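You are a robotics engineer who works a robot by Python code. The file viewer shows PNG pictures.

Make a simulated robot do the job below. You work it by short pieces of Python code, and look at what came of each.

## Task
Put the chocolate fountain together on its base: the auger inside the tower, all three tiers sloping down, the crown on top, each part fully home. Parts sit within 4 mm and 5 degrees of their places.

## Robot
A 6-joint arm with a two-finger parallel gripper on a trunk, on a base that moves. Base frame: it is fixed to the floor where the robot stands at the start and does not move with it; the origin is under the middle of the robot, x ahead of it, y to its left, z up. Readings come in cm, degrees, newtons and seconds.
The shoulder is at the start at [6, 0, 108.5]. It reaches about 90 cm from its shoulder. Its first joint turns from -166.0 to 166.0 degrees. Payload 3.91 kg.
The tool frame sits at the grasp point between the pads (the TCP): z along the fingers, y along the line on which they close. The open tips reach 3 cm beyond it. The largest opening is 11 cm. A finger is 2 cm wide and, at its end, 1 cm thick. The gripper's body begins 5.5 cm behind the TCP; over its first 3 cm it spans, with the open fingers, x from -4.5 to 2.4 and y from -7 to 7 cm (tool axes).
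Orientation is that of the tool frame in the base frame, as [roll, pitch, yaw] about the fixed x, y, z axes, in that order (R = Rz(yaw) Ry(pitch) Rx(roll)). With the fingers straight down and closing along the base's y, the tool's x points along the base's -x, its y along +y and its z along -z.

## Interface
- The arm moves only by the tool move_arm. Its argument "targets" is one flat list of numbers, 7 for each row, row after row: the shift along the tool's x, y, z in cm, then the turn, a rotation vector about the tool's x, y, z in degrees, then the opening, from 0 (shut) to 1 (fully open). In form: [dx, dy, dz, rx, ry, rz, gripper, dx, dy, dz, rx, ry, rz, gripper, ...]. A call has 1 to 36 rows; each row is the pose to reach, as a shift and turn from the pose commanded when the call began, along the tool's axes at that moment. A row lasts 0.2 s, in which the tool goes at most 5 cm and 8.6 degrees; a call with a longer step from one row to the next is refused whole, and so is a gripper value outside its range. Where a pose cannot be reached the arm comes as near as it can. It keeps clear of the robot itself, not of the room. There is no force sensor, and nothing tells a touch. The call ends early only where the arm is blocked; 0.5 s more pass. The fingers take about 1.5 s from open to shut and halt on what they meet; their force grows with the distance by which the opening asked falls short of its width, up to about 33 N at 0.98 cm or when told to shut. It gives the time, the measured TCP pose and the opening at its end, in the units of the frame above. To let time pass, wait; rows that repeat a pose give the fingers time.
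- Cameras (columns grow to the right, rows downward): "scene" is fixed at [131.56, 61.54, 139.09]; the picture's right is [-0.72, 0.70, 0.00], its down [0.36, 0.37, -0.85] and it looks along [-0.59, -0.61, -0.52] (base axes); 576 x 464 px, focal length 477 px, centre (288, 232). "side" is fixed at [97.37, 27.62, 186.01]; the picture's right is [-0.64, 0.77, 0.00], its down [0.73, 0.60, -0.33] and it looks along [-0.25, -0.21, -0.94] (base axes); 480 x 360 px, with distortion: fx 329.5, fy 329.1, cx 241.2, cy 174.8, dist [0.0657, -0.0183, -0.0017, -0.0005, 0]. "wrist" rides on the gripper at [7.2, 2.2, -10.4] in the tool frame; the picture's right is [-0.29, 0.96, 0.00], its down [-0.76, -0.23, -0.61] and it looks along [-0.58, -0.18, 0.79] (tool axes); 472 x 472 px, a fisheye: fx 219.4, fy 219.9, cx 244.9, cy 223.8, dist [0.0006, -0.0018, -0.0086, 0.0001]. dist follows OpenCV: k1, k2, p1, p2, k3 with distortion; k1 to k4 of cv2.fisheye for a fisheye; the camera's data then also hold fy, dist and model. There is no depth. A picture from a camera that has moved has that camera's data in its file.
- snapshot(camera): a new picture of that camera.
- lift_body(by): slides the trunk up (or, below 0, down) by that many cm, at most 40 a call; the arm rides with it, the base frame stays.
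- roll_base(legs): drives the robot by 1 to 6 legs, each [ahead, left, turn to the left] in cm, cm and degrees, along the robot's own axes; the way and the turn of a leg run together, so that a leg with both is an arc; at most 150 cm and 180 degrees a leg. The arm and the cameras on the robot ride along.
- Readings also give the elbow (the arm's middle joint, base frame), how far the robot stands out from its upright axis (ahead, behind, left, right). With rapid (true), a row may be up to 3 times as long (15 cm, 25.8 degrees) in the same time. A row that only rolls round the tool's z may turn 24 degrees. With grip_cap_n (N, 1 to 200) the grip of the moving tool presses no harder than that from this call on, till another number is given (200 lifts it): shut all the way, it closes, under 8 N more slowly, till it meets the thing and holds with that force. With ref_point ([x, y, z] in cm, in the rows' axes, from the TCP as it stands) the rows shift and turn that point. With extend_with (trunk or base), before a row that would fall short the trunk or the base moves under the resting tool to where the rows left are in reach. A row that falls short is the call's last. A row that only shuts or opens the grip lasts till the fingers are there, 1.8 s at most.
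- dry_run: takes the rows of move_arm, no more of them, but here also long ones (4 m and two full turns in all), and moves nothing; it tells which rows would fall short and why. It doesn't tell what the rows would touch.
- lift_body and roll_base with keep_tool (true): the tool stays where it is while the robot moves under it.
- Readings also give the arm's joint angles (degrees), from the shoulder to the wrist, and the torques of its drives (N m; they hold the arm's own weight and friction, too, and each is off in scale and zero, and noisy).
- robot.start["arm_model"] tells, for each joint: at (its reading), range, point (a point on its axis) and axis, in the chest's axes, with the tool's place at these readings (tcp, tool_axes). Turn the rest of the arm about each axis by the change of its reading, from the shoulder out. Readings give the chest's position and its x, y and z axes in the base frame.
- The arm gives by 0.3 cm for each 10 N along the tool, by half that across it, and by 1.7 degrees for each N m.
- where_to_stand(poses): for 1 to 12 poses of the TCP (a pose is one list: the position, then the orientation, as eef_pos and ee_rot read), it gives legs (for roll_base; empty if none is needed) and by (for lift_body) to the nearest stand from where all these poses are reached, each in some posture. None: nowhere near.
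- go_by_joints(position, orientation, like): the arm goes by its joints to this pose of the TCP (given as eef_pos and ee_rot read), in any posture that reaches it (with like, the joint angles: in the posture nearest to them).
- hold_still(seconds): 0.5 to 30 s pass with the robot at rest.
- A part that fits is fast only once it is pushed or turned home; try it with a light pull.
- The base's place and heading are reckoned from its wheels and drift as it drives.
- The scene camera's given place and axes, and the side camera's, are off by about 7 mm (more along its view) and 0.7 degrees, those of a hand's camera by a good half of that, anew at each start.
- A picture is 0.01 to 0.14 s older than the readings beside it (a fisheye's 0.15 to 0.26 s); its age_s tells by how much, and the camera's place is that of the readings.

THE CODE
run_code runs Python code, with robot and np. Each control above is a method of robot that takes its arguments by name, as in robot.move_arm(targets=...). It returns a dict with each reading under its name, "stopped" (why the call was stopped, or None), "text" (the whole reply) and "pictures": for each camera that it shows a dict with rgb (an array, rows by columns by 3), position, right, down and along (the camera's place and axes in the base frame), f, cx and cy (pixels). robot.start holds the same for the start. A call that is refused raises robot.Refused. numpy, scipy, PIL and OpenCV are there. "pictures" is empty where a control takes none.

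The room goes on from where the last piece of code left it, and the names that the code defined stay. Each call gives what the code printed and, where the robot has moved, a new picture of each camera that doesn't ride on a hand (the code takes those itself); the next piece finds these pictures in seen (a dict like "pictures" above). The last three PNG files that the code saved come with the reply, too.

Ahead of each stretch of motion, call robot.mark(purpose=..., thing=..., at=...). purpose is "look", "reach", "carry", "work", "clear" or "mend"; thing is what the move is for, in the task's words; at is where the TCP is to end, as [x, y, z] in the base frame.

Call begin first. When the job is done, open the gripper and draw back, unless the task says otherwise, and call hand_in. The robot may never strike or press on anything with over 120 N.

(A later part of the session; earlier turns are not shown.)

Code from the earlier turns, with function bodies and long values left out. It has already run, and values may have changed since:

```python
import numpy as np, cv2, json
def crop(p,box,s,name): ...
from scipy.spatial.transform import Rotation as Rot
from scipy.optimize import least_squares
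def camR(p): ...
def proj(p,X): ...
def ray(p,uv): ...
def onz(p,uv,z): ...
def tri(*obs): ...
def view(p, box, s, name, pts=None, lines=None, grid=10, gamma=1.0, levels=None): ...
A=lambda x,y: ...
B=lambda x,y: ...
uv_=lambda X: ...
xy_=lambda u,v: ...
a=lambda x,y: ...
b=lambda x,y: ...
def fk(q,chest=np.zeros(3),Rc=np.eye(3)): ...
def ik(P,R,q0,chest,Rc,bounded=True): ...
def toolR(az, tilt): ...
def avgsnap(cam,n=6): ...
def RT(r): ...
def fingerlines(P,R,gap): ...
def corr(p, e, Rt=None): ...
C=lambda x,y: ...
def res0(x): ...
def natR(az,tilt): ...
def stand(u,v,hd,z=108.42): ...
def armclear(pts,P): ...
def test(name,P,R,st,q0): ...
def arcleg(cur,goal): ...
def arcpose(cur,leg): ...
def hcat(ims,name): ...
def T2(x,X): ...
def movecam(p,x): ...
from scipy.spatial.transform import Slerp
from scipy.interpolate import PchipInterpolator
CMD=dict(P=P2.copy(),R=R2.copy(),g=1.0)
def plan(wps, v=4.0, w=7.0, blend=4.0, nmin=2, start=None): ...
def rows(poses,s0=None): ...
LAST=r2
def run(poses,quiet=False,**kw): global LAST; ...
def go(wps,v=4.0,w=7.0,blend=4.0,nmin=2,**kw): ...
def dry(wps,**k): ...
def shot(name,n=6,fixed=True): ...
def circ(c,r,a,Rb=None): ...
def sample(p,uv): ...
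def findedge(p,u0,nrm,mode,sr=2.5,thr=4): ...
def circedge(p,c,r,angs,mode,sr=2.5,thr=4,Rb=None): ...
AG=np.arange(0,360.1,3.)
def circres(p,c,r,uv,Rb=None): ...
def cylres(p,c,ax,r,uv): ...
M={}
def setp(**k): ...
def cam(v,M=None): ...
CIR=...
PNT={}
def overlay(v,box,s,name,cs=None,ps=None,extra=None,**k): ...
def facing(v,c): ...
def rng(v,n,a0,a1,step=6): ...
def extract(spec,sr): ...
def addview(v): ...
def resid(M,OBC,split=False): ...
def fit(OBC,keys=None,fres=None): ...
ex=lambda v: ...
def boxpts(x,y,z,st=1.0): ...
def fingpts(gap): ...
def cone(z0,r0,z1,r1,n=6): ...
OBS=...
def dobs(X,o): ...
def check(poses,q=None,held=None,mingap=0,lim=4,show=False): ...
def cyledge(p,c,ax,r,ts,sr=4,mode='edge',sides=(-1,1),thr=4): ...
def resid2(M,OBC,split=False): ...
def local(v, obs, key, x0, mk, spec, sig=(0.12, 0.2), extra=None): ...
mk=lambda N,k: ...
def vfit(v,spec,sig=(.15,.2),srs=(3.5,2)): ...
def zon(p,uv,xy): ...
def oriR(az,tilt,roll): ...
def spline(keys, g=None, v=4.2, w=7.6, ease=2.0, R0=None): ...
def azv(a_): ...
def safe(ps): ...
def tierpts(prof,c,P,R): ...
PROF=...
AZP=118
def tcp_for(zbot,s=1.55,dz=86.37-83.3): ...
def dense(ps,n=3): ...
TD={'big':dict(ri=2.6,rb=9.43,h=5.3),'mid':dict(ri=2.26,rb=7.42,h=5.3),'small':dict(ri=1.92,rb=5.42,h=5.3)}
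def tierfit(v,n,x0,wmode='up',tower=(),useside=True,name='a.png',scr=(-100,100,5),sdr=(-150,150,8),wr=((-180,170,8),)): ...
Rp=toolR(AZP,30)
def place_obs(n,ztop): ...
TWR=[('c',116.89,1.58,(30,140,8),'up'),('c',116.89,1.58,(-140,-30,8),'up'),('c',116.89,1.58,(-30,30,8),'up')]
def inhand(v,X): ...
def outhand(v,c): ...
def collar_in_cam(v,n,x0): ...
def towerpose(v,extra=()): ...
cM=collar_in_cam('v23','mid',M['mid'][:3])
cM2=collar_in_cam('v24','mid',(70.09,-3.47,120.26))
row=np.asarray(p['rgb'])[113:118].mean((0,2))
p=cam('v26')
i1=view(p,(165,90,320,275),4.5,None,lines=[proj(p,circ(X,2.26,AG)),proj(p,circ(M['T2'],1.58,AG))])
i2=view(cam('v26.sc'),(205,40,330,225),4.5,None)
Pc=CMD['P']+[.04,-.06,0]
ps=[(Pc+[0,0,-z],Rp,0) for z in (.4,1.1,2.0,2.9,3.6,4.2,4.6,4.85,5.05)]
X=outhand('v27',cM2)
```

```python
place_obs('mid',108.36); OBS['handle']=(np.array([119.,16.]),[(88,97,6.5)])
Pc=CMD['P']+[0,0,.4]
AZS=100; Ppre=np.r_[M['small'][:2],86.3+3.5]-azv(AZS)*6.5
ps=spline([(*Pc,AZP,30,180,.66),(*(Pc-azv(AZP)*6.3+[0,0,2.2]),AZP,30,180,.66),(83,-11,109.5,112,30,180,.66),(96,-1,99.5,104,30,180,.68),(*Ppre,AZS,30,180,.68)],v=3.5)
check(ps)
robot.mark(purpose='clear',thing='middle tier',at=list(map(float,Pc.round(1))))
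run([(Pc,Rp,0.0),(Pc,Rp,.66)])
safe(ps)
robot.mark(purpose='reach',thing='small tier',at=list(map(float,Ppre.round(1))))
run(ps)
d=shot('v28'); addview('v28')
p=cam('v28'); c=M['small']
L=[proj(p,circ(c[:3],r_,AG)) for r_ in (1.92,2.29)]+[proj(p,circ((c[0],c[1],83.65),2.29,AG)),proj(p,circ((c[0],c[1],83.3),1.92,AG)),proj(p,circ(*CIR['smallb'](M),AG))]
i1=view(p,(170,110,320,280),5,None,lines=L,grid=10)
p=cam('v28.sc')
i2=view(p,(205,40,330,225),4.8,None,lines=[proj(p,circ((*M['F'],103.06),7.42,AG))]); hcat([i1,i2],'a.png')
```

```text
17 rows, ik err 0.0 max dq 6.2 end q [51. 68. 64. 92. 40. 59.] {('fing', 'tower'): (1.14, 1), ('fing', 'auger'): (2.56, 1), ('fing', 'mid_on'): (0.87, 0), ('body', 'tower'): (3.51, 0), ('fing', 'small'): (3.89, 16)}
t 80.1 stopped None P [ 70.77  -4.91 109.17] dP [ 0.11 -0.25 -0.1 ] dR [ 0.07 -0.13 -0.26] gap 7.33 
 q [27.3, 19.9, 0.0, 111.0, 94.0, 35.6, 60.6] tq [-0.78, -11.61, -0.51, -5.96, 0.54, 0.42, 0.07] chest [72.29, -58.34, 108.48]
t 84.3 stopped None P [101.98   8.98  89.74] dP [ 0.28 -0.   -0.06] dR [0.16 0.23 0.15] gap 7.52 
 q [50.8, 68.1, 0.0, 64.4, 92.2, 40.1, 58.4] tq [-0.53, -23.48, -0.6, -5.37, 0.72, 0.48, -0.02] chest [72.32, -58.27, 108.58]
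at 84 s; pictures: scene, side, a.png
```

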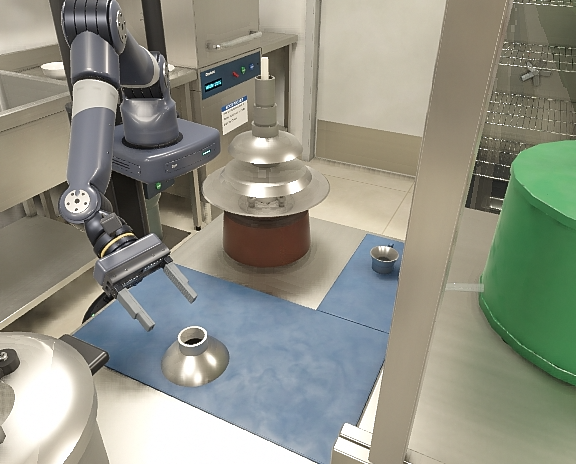

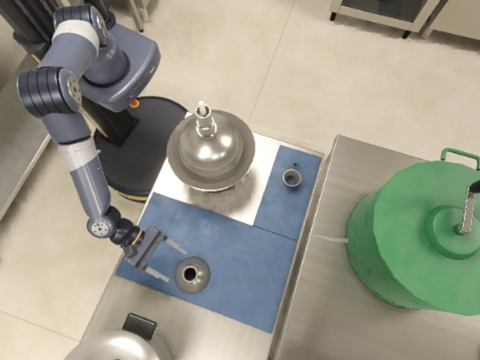

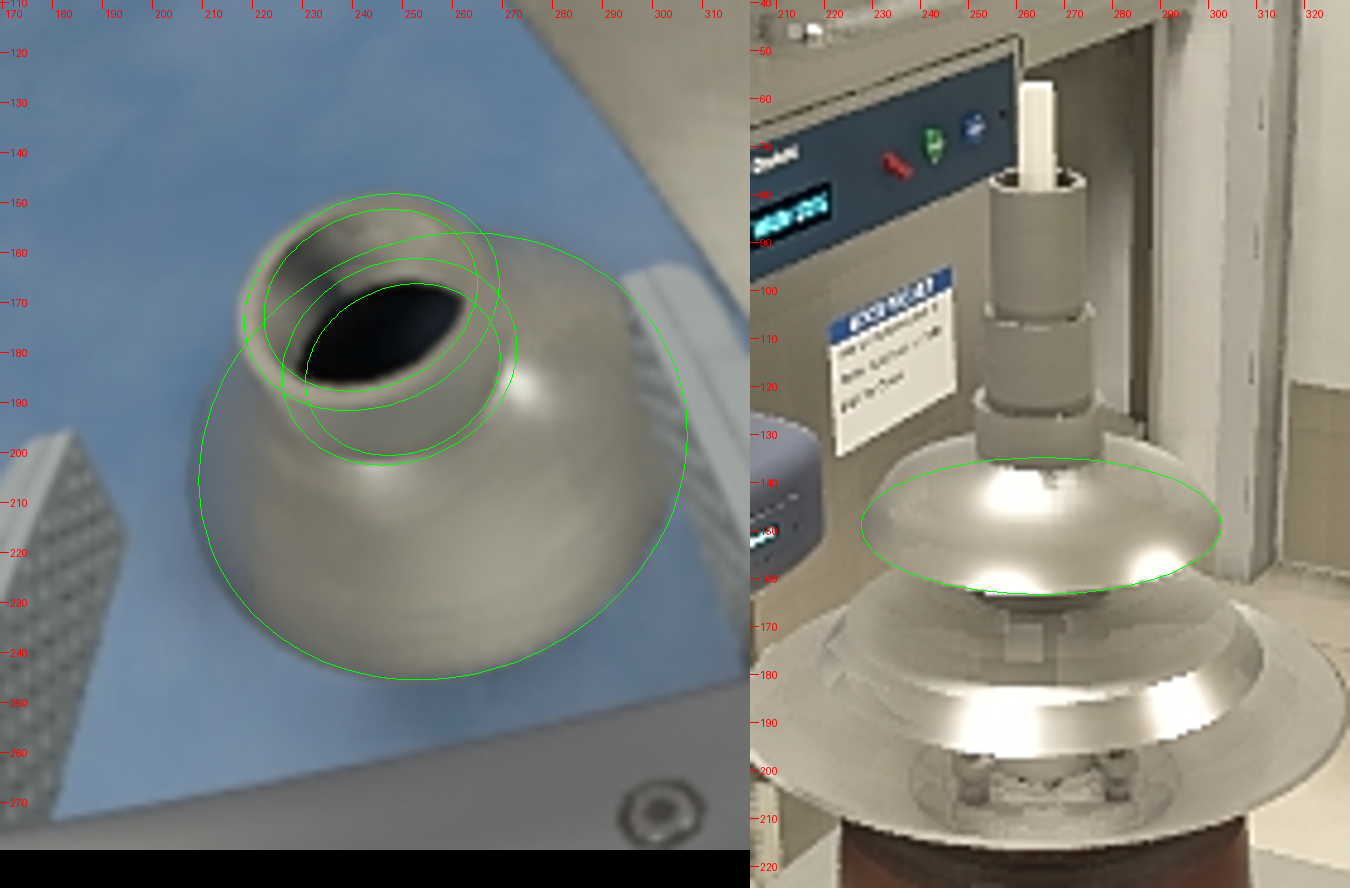

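```python
Rt=toolR(AZS,30)
Pg=np.r_[M['small'][:2],86.27]-azv(AZS)*1.5+np.array([-.28,.02,.1])
ps=plan([(Pg,Rt,.56)],v=1.8); check(ps)
ps+=[(Pg,Rt,.56),(Pg,Rt,0.0)]; safe(ps)
robot.mark(purpose='reach',thing='small tier',at=list(map(float,Pg.round(1))))
run(ps)
d=shot('v29'); addview('v29')
cS=collar_in_cam('v29','small',M['small'][:3]); X=outhand('v29',cS); relS=X-RT(LAST)[0]; print(cS.round(2),relS.round(2),(relS@azv(AZS)).round(2),(relS@azv(AZS+90)).round(2))
p=cam('v29'); c=M['small']
L=[proj(p,circ(X,r_,AG)) for r_ in (1.92,2.29)]+[proj(p,circ(X-[0,0,2.36],1.92,AG))]+[proj(p,circ(*CIR['smallb'](M),AG))]
i1=view(p,(170,130,330,290),5,None,lines=L,grid=10)
i2=overlay('v29.sc',(135,285,240,395),5,None,cs=['small','smallb'],ps=[]); hcat([i1,i2],'a.png')
```

```text
6 rows, ik err 0.0 max dq 2.9 end q [47. 76. 53. 91. 37. 63.] {('fing', 'small'): (0.3, 5), ('fing', 'table'): (3.8, 5)}
t 86.8 stopped None P [100.54  13.85  86.21] dP [-0.02 -0.08 -0.16] dR [ 0.11 -0.03  0.21] gap 4.35 
 q [46.9, 76.1, 0.0, 53.1, 90.8, 37.1, 63.2] tq [-0.39, -24.05, -0.47, -6.14, 0.65, 0.51, 0.08] chest [72.32, -58.26, 108.58]
collar [100.31  15.53  85.58] 43
[-0.33 -1.41 13.68] [-0.23  1.68 -0.63] 1.7 -0.06
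at 87 s; pictures: scene, side, a.png
```

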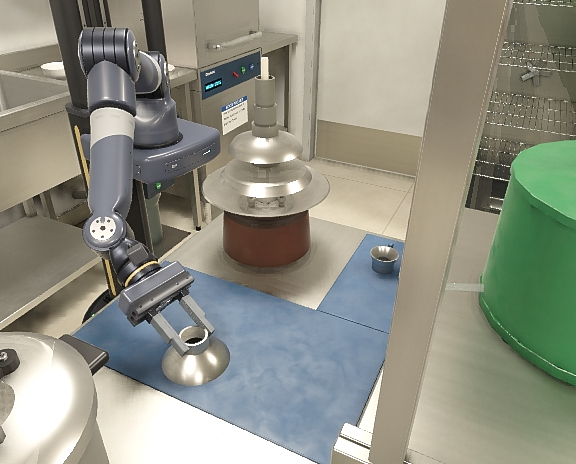

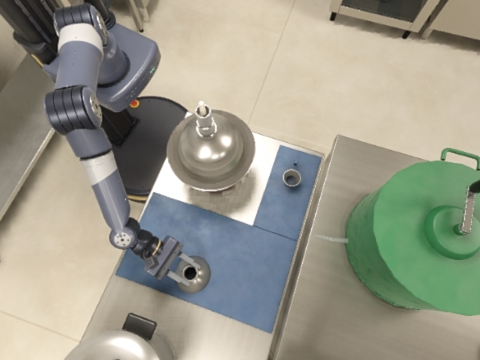

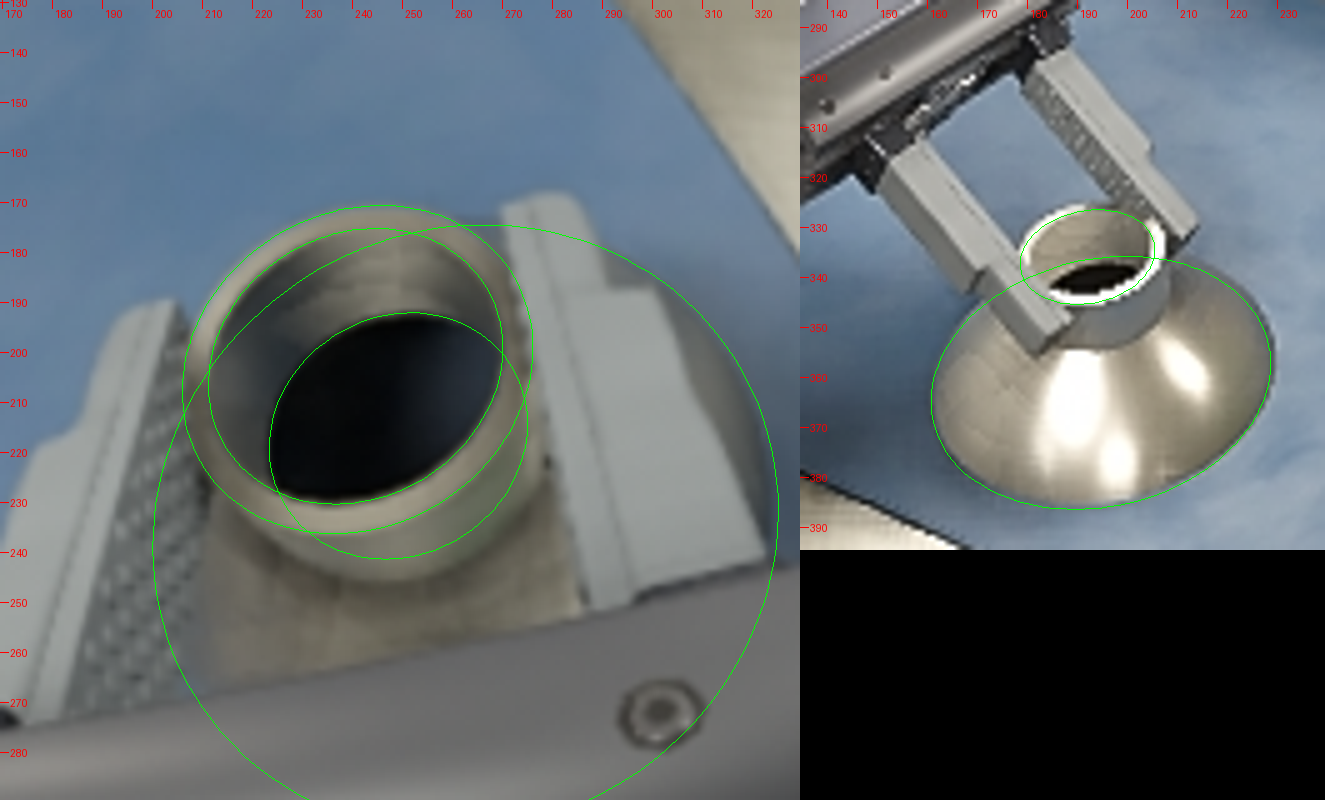

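```python
Pg=CMD['P'].copy(); held=tierpts(PROF['small'],np.r_[100.31,15.53],RT(LAST)[0],Rt); OBS.pop('small')
Dl=camR(cam('v24')).T@(cS-cM2); print(Dl.round(2))
Ph=np.array([70.61,-4.60,121.12-.1])-Dl; print(Ph)
keys=[(*Pg,AZS,30,180,0),(*(Pg+[-.2,-.3,5]),AZS+.5,30,180,0),(93,7,112,106,30,180,0),(81,-1,128.2,113,30,180,0),(Ph[0]+1.4,Ph[1]+.4,129.1,AZP,30,180,0),(Ph[0],Ph[1],126.8,AZP,30,180,0),(*Ph,AZP,30,180,0)]
ps=spline(keys,v=3.4,ease=2.5); check(dense(ps)[:-8],held=held,mingap=4.35); check(ps,held=held,mingap=4.35); safe(ps)
robot.mark(purpose='carry',thing='small tier',at=list(map(float,Ph.round(1))))
run(ps)
d=shot('v30'); addview('v30')
bot=tierfit('v30','small',(70.08,-3.72,120.15),tower=[('c',120.42,.6,(-180,170,20),'down')],sdr=(-60,150,8),wr=((110,250,6),(-50,20,6)))
view(cam('v30'),(195,160,290,255),10,'b.png',lines=[proj(cam('v30'),circ(M['T2'],r_,AG)) for r_ in (1.58,1.83)])
```

```text
[-0.16  0.29  0.17]
[ 70.76963172  -4.89090275 120.84631413]
61 rows, ik err 0.0 max dq 2.3 end q [ 27.   5.  95.  57.  44. 107.] {('held', 'table'): (0.53, 0), ('held', 'auger'): (2.28, 60), ('fing', 'auger'): (3.09, 60)}
23 rows, ik err 0.0 max dq 7.3 end q [ 27.   8. 101.  66.  40.  96.] {('held', 'table'): (0.98, 0), ('held', 'auger'): (0.83, 20), ('fing', 'auger'): (1.41, 21), ('held', 'tower'): (0.75, 22), ('fing', 'tower'): (1.57, 22)}
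t 91.9 stopped None P [ 70.91  -5.01 120.89] dP [ 0.14 -0.12  0.04] dR [0.22 0.01 0.13] gap 4.35 
 q [27.7, 7.9, 0.0, 101.3, 66.3, 40.0, 95.1] tq [-0.54, -9.48, -0.5, -8.49, 0.79, -0.01, 0.05] chest [72.32, -58.3, 108.48]
cost 15.1 e [ 0.13 -0.04  0.11  0.02  0.01 -0.01] collar top [ 7.0270e+01 -3.7100e+00  1.2022e+02  5.0000e-02  1.9000e-01] [0.03 0.03 0.04 0.48 0.42] r [5.46 1.92] bore bottom offset [0.18 0.01] z 117.86
at 92 s; pictures: scene, side, a.png, b.png
```

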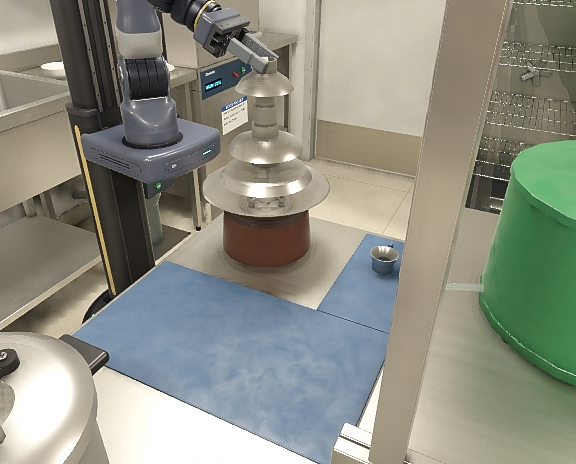

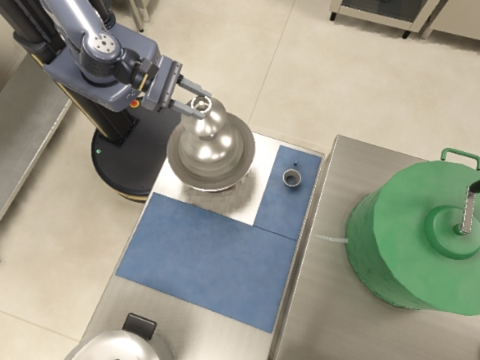

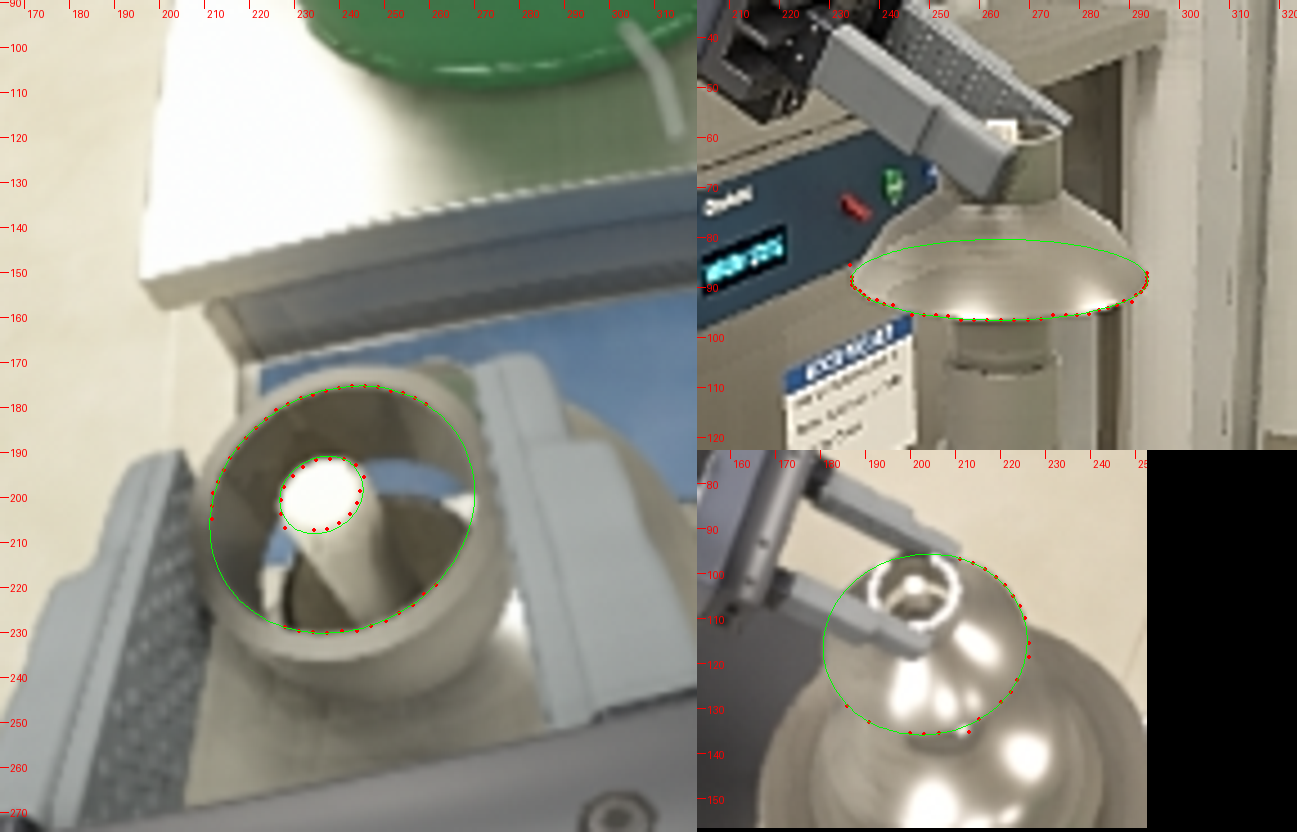

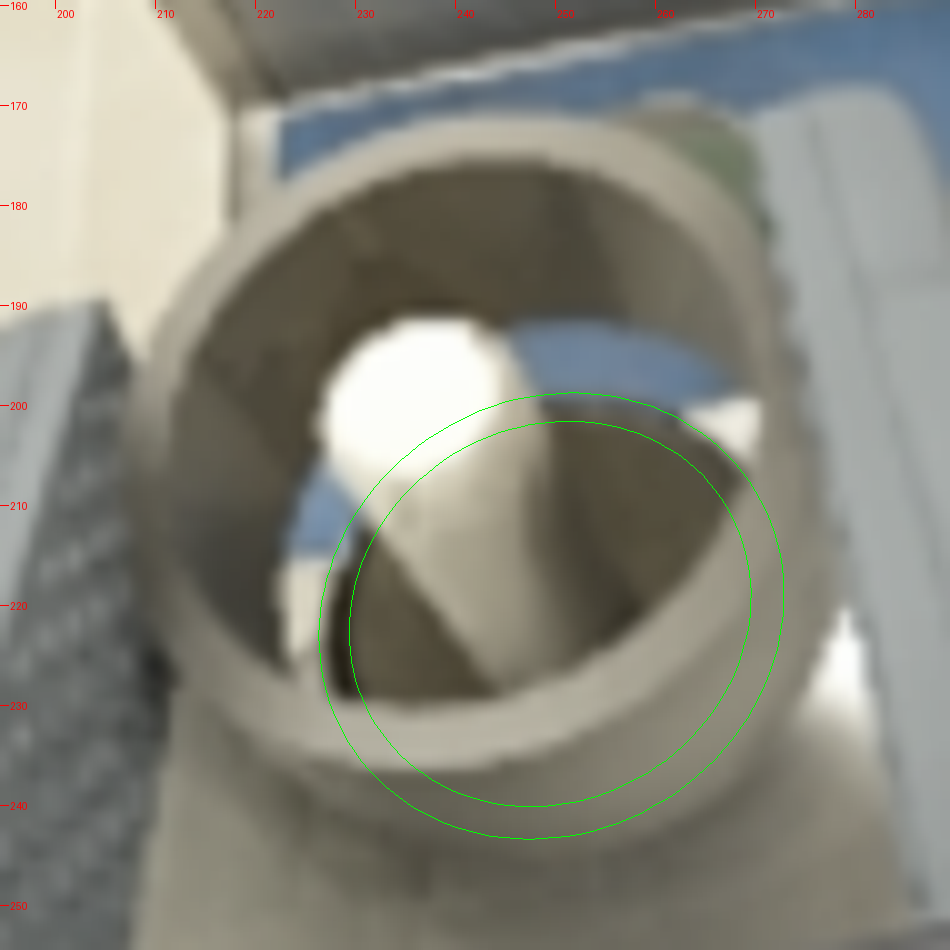

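```python
cS2=inhand('v30',M['tp'][:3])
Pc=CMD['P']+[-.17,-.02,0]
robot.mark(purpose='carry',thing='small tier',at=list(map(float,(Pc+[0,0,-5.9]).round(1))))
run([(Pc+[0,0,-z],Rp,0) for z in (.15,.45,.8,1.15,1.55,2.0)])
d=shot('v31'); addview('v31')
towerpose('v31'); X=outhand('v31',cS2); print((X[:2]-M['T2'][:2]).round(2),X[2].round(2))
p=cam('v31'); i1=view(p,(185,135,300,265),6,None,lines=[proj(p,circ(X,1.92,AG)),proj(p,circ(M['T2'],1.58,AG))])
i2=view(cam('v31.sc'),(205,40,330,225),4.5,None); hcat([i1,i2],'a.png')
```

```text
t 93.4 stopped None P [ 70.69  -5.11 118.89] dP [ 0.09 -0.2   0.04] dR [0.33 0.01 0.04] gap 4.35 
 q [27.5, 9.1, 0.0, 103.8, 70.7, 38.4, 89.6] tq [-0.49, -9.3, -0.53, -6.83, 0.8, 0.26, 0.02] chest [72.33, -58.28, 108.48]
e [ 0.07 -0.01 -0.17 -0.02 -0.02 -0.01] 19
[-0.09  0.06] 117.9
at 93 s; pictures: scene, side, a.png
```

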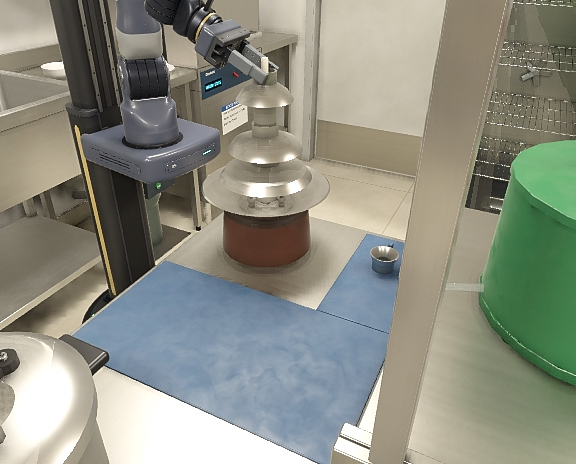

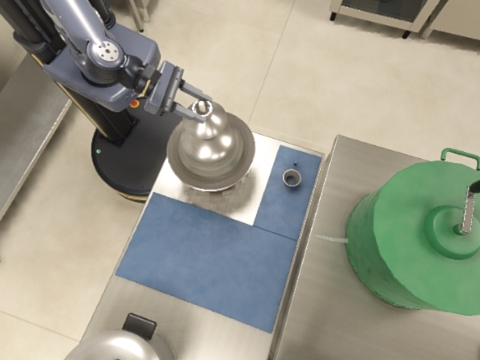

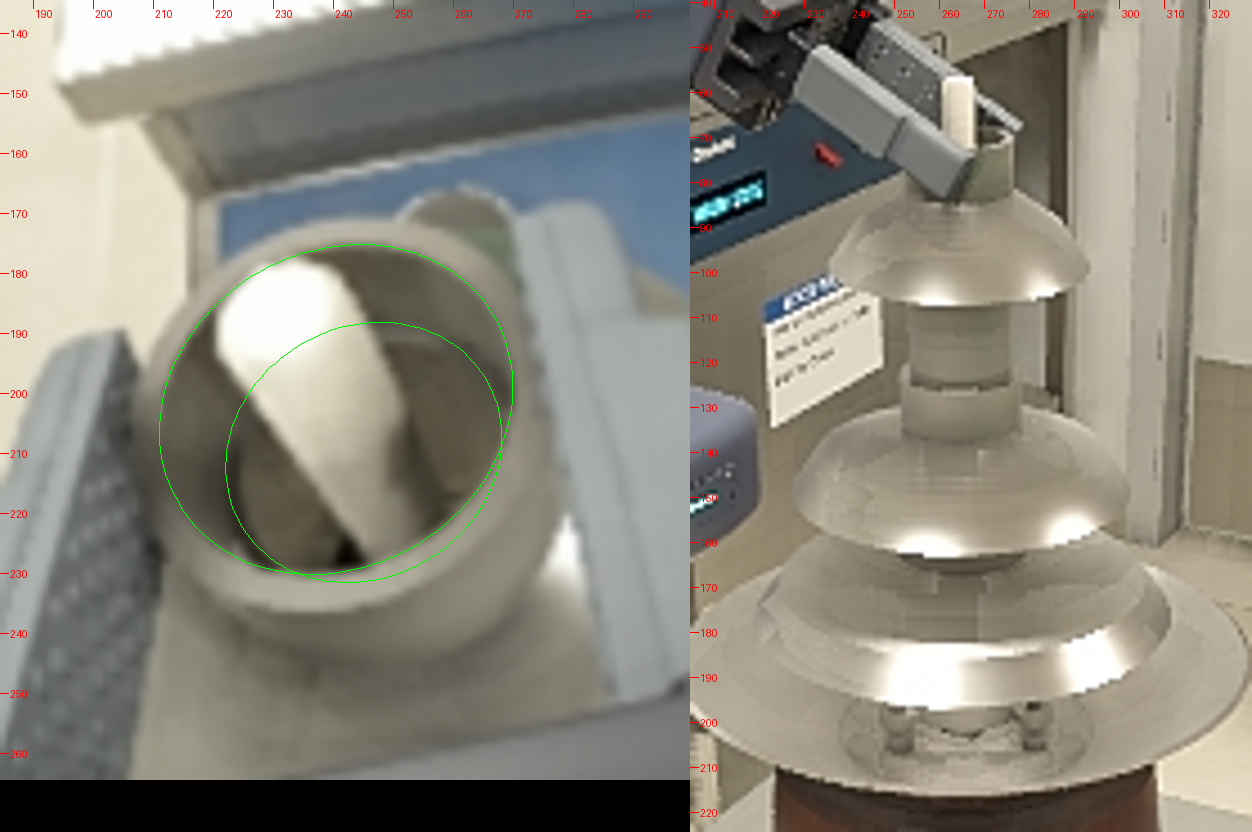

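```python
Pc=CMD['P']+[0,-.03,0]
ps=[(Pc+[0,0,-z],Rp,0) for z in (.4,1.1,1.9,2.7,3.3,3.7,3.95,4.15)]
safe(ps)
robot.mark(purpose='work',thing='small tier',at=list(map(float,ps[-1][0].round(1))))
run(ps)
d=shot('v32'); addview('v32')
towerpose('v32'); X=outhand('v32',cS2); print((X[:2]-M['T2'][:2]).round(2),X[2].round(2))
bot=tierfit('v32','small',(70.08,-3.72,114.35),tower=TWR,sdr=(-60,150,8),wr=((-40,30,6),))
```

```text
t 95.2 stopped None P [ 70.71  -4.97 115.07] dP [ 0.11 -0.03  0.37] dR [ 0.52 -0.12 -0.11] gap 4.35 
 q [27.3, 12.7, 0.0, 107.5, 80.3, 36.2, 77.7] tq [-2.37, -5.25, -0.45, -2.29, -0.25, 0.48, 0.06] chest [72.35, -58.32, 108.5]
e [-0.    0.   -0.29 -0.03 -0.    0.  ] 48
[-0.1   0.03] 114.14
cost 11.6 e [-0.   -0.   -0.29  0.    0.    0.  ] collar top [ 7.0100e+01 -3.7700e+00  1.1444e+02  3.2000e-01  1.0000e-01] [0.03 0.03 0.04 0.5  0.47] r [5.45 1.92] bore bottom offset [ 0.01 -0.04] z 112.08
at 95 s; pictures: scene, side, a.png
```

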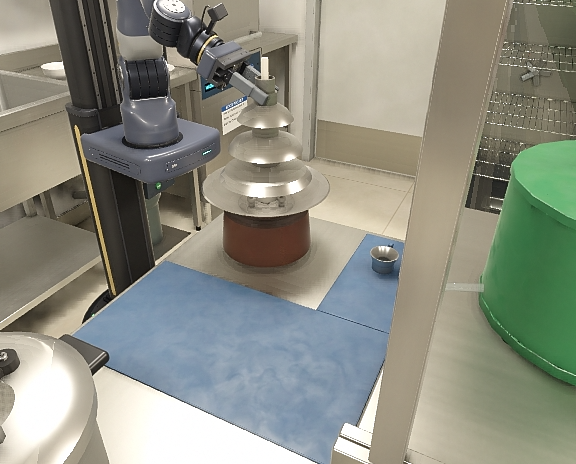

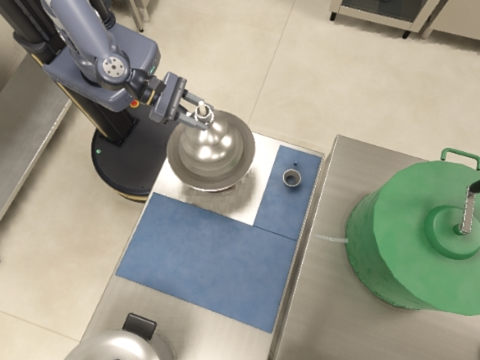

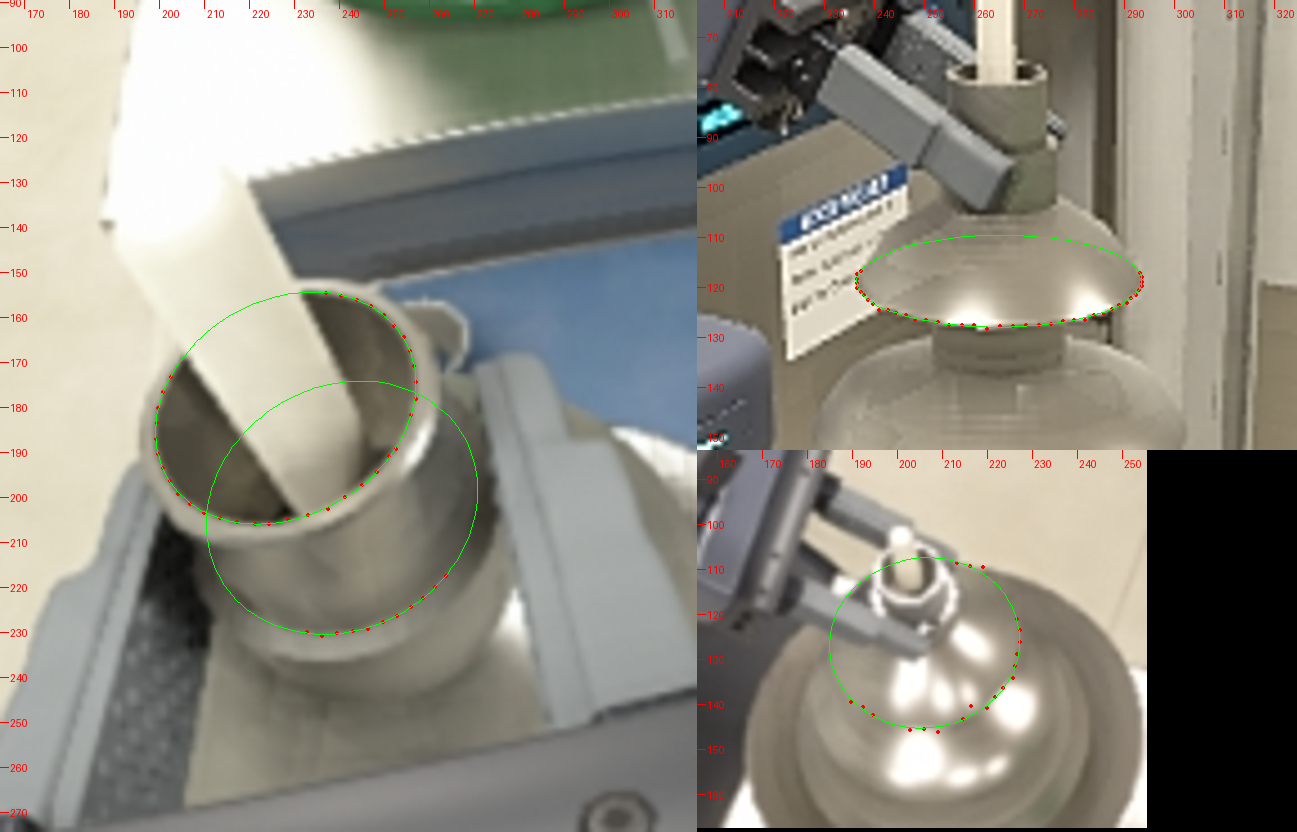

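```python
place_obs('small',114.44)
c=M['crown']
def crownlines(p,c,Rb=None): return [proj(p,circ(np.array(c[:3])-[0,0,dz],r_,AG)) for dz,r_ in ((0,2.87),(3.62,2.2),(3.62,1.92),(2.0,1.6))]
ims=[]
for v,s_ in (('v4',11),('v10',11)):
    p=cam(v); u=proj(p,c[:3]-[0,0,1.5])[0].astype(int); ims.append(view(p,(u[0]-30,u[1]-28,u[0]+30,u[1]+28),s_,None,lines=crownlines(p,c)))
hcat(ims,'a.png')
p=cam('v28.sc'); hcat([view(p,(362,238,406,280),14,None,lines=crownlines(p,c)),view(p,(362,238,406,280),14,None)],'b.png')
Pc=CMD['P']+[0,0,.4]
AZC,TC=50,50; Rc=natR(AZC,TC); Pgc=c[:3]-Rc[:,2]*1.5; Ppre=Pgc-Rc[:,2]*7
def spline2(keys,Rs,fr,v=4.0,w=7.5,ease=2.0):
    # keys: x,y,z,g ; orientation by slerp through Rs at key numbers fr
    K=np.array(keys,float); u=np.r_[0,np.cumsum(np.linalg.norm(np.diff(K[:,:3],axis=0),axis=1))]
    f=PchipInterpolator(u,K); uu=np.linspace(0,u[-1],400); F=f(uu); sl=Slerp(u[fr],Rot.from_matrix(Rs)); Rr=sl(uu)
    ds=np.maximum(np.linalg.norm(np.diff(F[:,:3],axis=0),axis=1)/v,np.degrees((Rr[1:]*Rr[:-1].inv()).magnitude())/w); T=np.r_[0,np.cumsum(ds)]
    n=int(np.ceil(T[-1]+ease)); k=np.arange(n)+.5; sp=np.minimum(1,np.minimum(k,n-k)/ease); us=np.minimum(np.interp(np.cumsum(sp)/sp.sum()*T[-1],T,uu),u[-1])
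    return [(f(x)[:3],sl(x).as_matrix(),float(f(x)[3])) for x in us]
print(np.degrees(Rot.from_matrix(Rc@Rp.T).magnitude()),Ppre)
Pb=Pc-azv(AZP)*6+[0,0,3]
ps=spline2([(*Pc,.6),(*Pb,.6),(66,-14,122,.6),(55,-6,119,.65),(51,7,103,.72),(*Ppre,.75)],[Rp,Rp,Rc,Rc],[0,1,4,5])
Q=check(ps,show=True)
```

```text
137.8681042830137 [53.85456647 14.58287891 90.46825725]
26 rows, ik err 0.0 max dq 9.8 end q [-11.  71.  45. -45.  55.  88.] {('fing', 'tower'): (1.28, 0), ('fing', 'auger'): (2.47, 0), ('fing', 'small_on'): (0.81, 0), ('body', 'basin'): (3.91, 24)}
[[ 28.  12. 108.  78.  37.  80.]
 [ 32.   8. 109.  75.  41.  82.]
 [ 35.   3. 111.  69.  45.  85.]
 [ 33.  -1. 109.  60.  46.  89.]
 [ 28.  -4. 108.  50.  46.  95.]
 [ 22.  -6. 106.  40.  46. 101.]
 [ 16.  -6. 104.  31.  46. 106.]
 [ 10.  -4. 102.  23.  46. 110.]
 [  4.  -0.  98.  15.  47. 113.]
 [ -1.   4.  93.   8.  48. 115.]
 [ -4.   9.  89.   2.  51. 116.]
 [ -7.  13.  84.  -3.  53. 115.]
 [ -9.  17.  81.  -8.  56. 112.]
 [-10.  21.  77. -12.  57. 110.]
 [-12.  25.  74. -16.  59. 107.]
 [-13.  30.  72. -20.  60. 104.]
 [-14.  34.  69. -25.  60. 101.]
 [-15.  38.  67. -29.  61.  98.]
 [-16.  43.  64. -33.  61.  95.]
 [-16.  47.  62. -38.  61.  93.]
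 [-17.  51.  60. -42.  61.  90.]
 [-16.  56.  56. -44.  60.  89.]
 [-15.  61.  52. -44.  58.  89.]
 [-13.  66.  49. -45.  56.  89.]
 [-12.  70.  46. -45.  55.  88.]
 [-11.  71.  45. -45.  55.  88.]]
at 95 s; pictures: a.png, b.png
```

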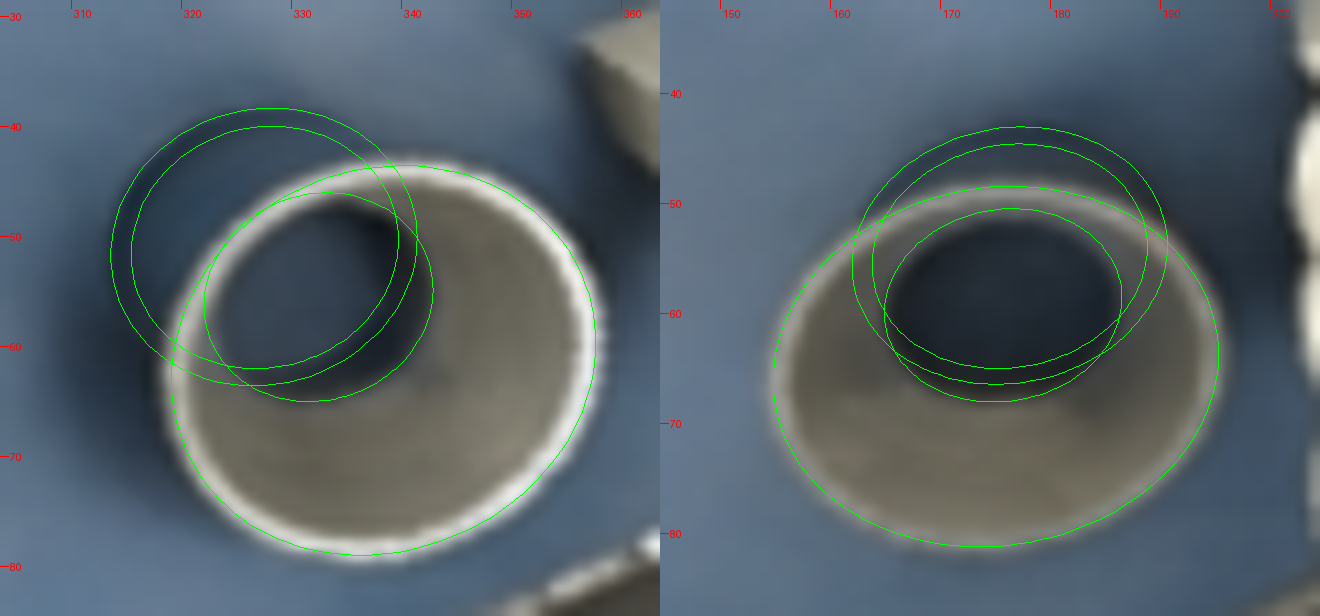

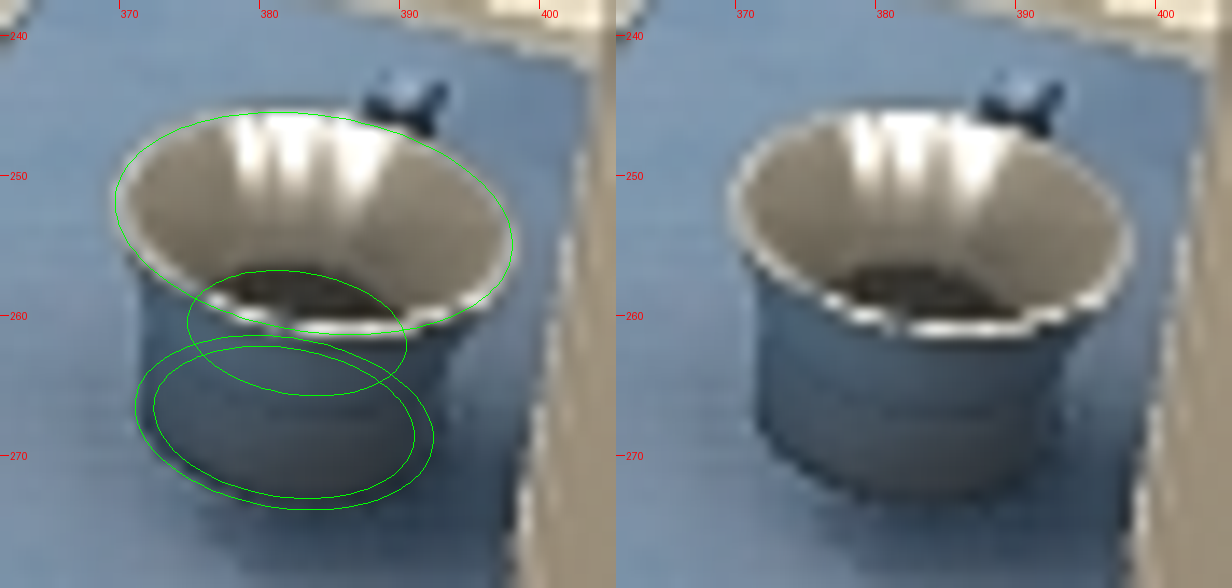

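```python
OBS['peg']=(M['aug'][:2],[(80,82.6,.8)])
ps=spline2([(*Pc,.6),(*Pb,.6),(66,-12.3,123.5),(55.5,-4.5,119,.65),(51,7,103,.72),(*Ppre,.75)] if False else [(*Pc,.6),(*Pb,.6),(66,-12.3,123.5,.6),(55.5,-4.5,119,.65),(51,7,103,.72),(*Ppre,.75)],[Rp,Rp,Rc,Rc],[0,1,4,5],v=3.7,w=7.2)
robot.mark(purpose='clear',thing='small tier',at=list(map(float,Pc.round(1))))
run([(Pc,Rp,0.0),(Pc,Rp,.6)])
Q=check(dense(ps,2),lim=5); print(Q[:,1].min()); safe(ps)
```

```text
t 96.7 stopped None P [ 70.69  -4.94 115.06] dP [ 0.09  0.   -0.04] dR [ 0.2   0.27 -0.04] gap 6.61 
 q [27.4, 12.8, 0.0, 107.3, 79.7, 36.5, 78.6] tq [-0.45, -9.28, -0.57, -6.98, 0.75, 0.29, -0.05] chest [72.33, -58.3, 108.48]
56 rows, ik err 0.0 max dq 4.7 end q [-11.  71.  45. -45.  54.  88.] {('fing', 'tower'): (1.23, 2), ('fing', 'auger'): (2.41, 2), ('fing', 'mid_on'): (4.55, 0), ('fing', 'small_on'): (0.77, 0), ('body', 'tower'): (4.5, 0), ('body', 'auger'): (4.57, 0), ('fing', 'basin'): (4.44, 47), ('body', 'basin'): (3.91, 53), ('fing', 'crown'): (4.68, 55)}
-4.0837912698364685
at 97 s; pictures: scene, side
```

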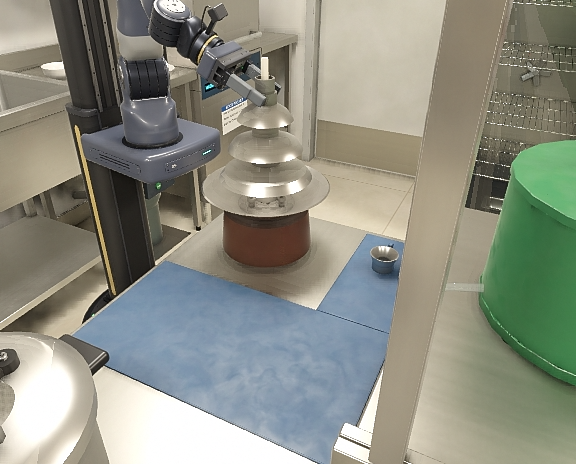

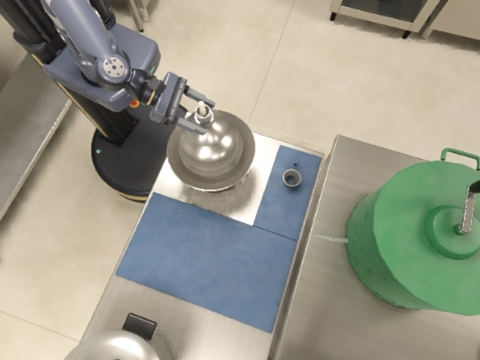

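```python
robot.mark(purpose='reach',thing='crown',at=list(map(float,Ppre.round(1))))
run(ps)
d=shot('v33'); addview('v33')
p=cam('v33'); view(p,(100,60,400,290),4.2,'a.png',lines=crownlines(p,M['crown']),pts=proj(p,[PNT['m3'](M),PNT['m2'](M)]))
p=cam('v33.sc'); view(p,(195,30,430,290),4.2,'b.png',lines=[proj(p,circ((*M['F'],109.12),5.43,AG))])
```

```text
t 102.8 stopped None P [53.93 14.55 90.55] dP [ 0.08 -0.03  0.08] dR [0.07 0.24 0.29] gap 8.19 
 q [-11.0, 70.2, 0.0, 45.6, -45.5, 53.6, 88.4] tq [-0.83, -24.75, -0.58, -6.25, -0.63, -0.05, 0.06] chest [72.22, -58.23, 108.39]
at 103 s; pictures: scene, side, a.png, b.png
```

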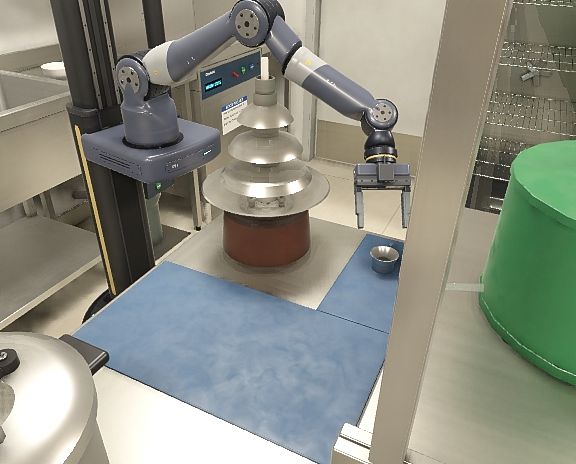

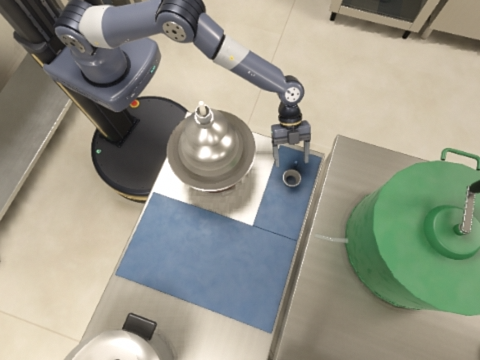

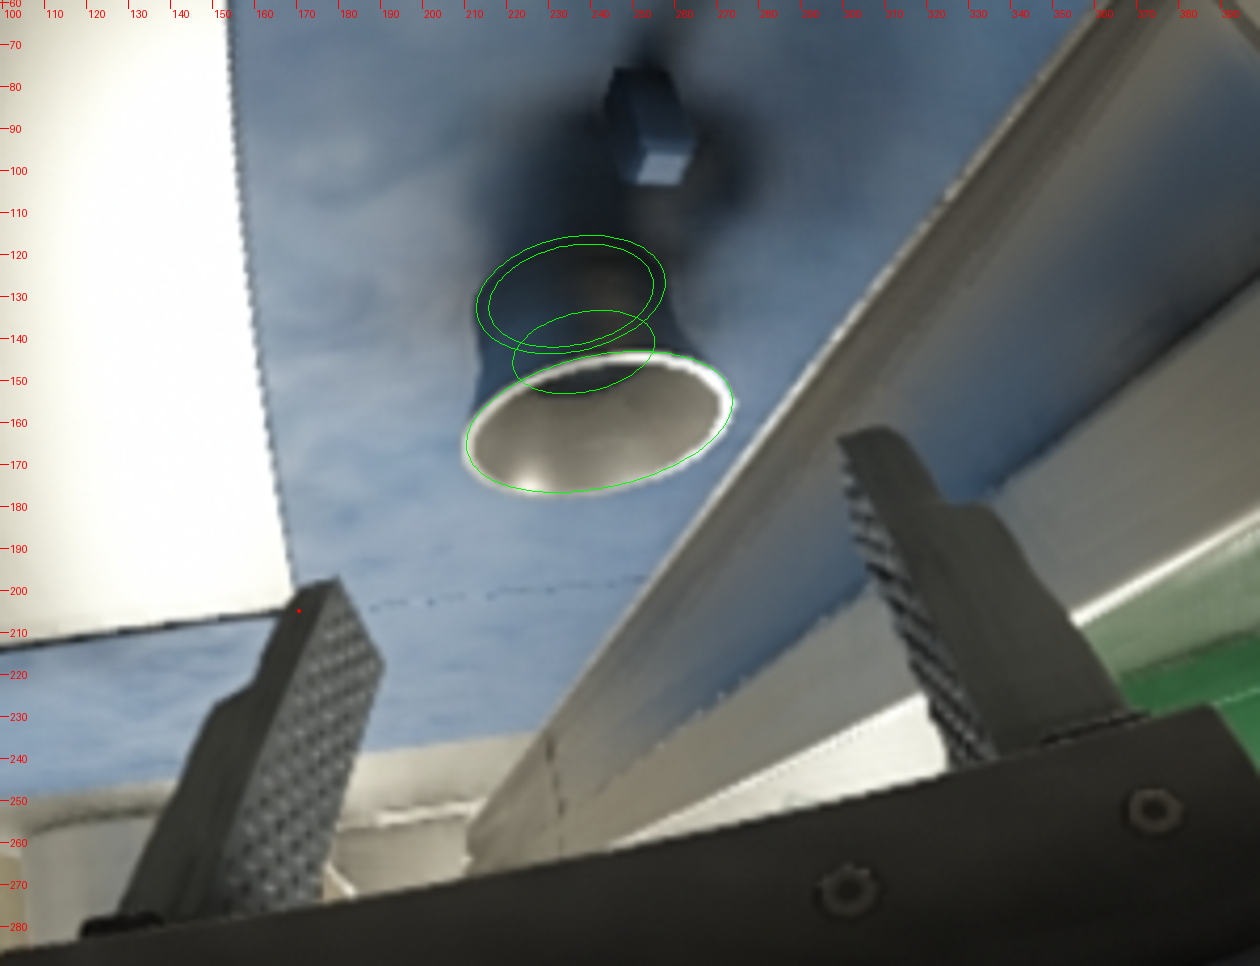

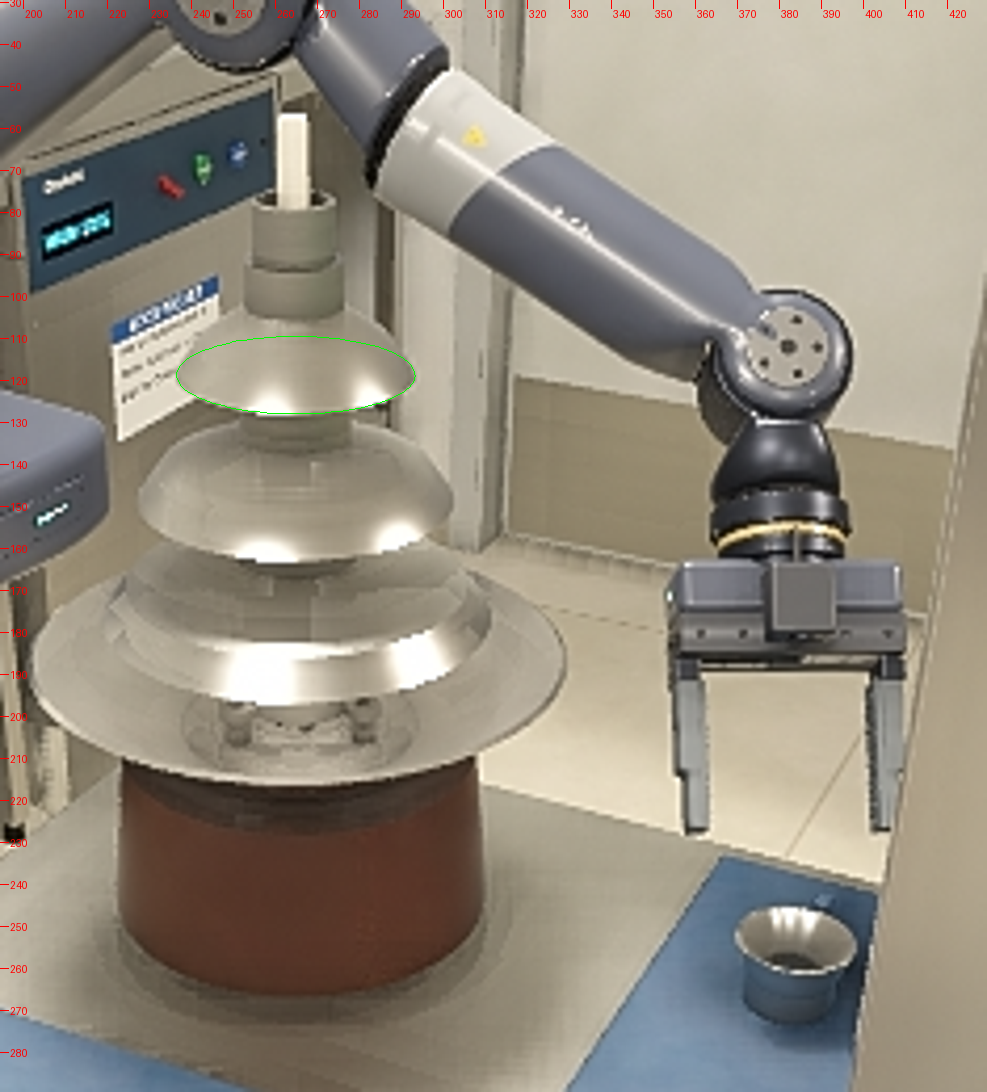

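```python
Pg=Pgc+[-.05,.03,-.12]
ps=plan([(Pg,Rc,.68)],v=1.9); check(ps,lim=5)
ps+=[(Pg,Rc,.68),(Pg,Rc,0.0)]; safe(ps)
robot.mark(purpose='reach',thing='crown',at=list(map(float,Pg.round(1))))
run(ps,grip_cap_n=22)
d=shot('v34'); addview('v34')
p=cam('v34'); i1=view(p,(160,110,330,280),5,None,lines=crownlines(p,M['crown']))
p=cam('v34.sc'); i2=view(p,(355,200,410,285),9,None,lines=crownlines(p,M['crown'])[:2]); hcat([i1,i2],'a.png')
```

```text
6 rows, ik err 0.0 max dq 2.6 end q [ -8.  80.  35. -45.  52.  85.] {('fing', 'crown'): (0.81, 5), ('fing', 'peg'): (3.74, 5), ('body', 'basin'): (3.93, 0), ('fing', 'table'): (1.85, 5)}
t 106.2 stopped None P [56.75 17.95 85.08] dP [ 0.05 -0.11  0.09] dR [ 0.31 -0.26  0.3 ] gap 5.6 
 q [-7.6, 79.6, 0.0, 36.1, -45.7, 51.7, 85.7] tq [-0.51, -25.66, -0.67, -6.74, -0.56, -0.01, -0.01] chest [72.23, -58.21, 108.39]
at 106 s; pictures: scene, side, a.png
```

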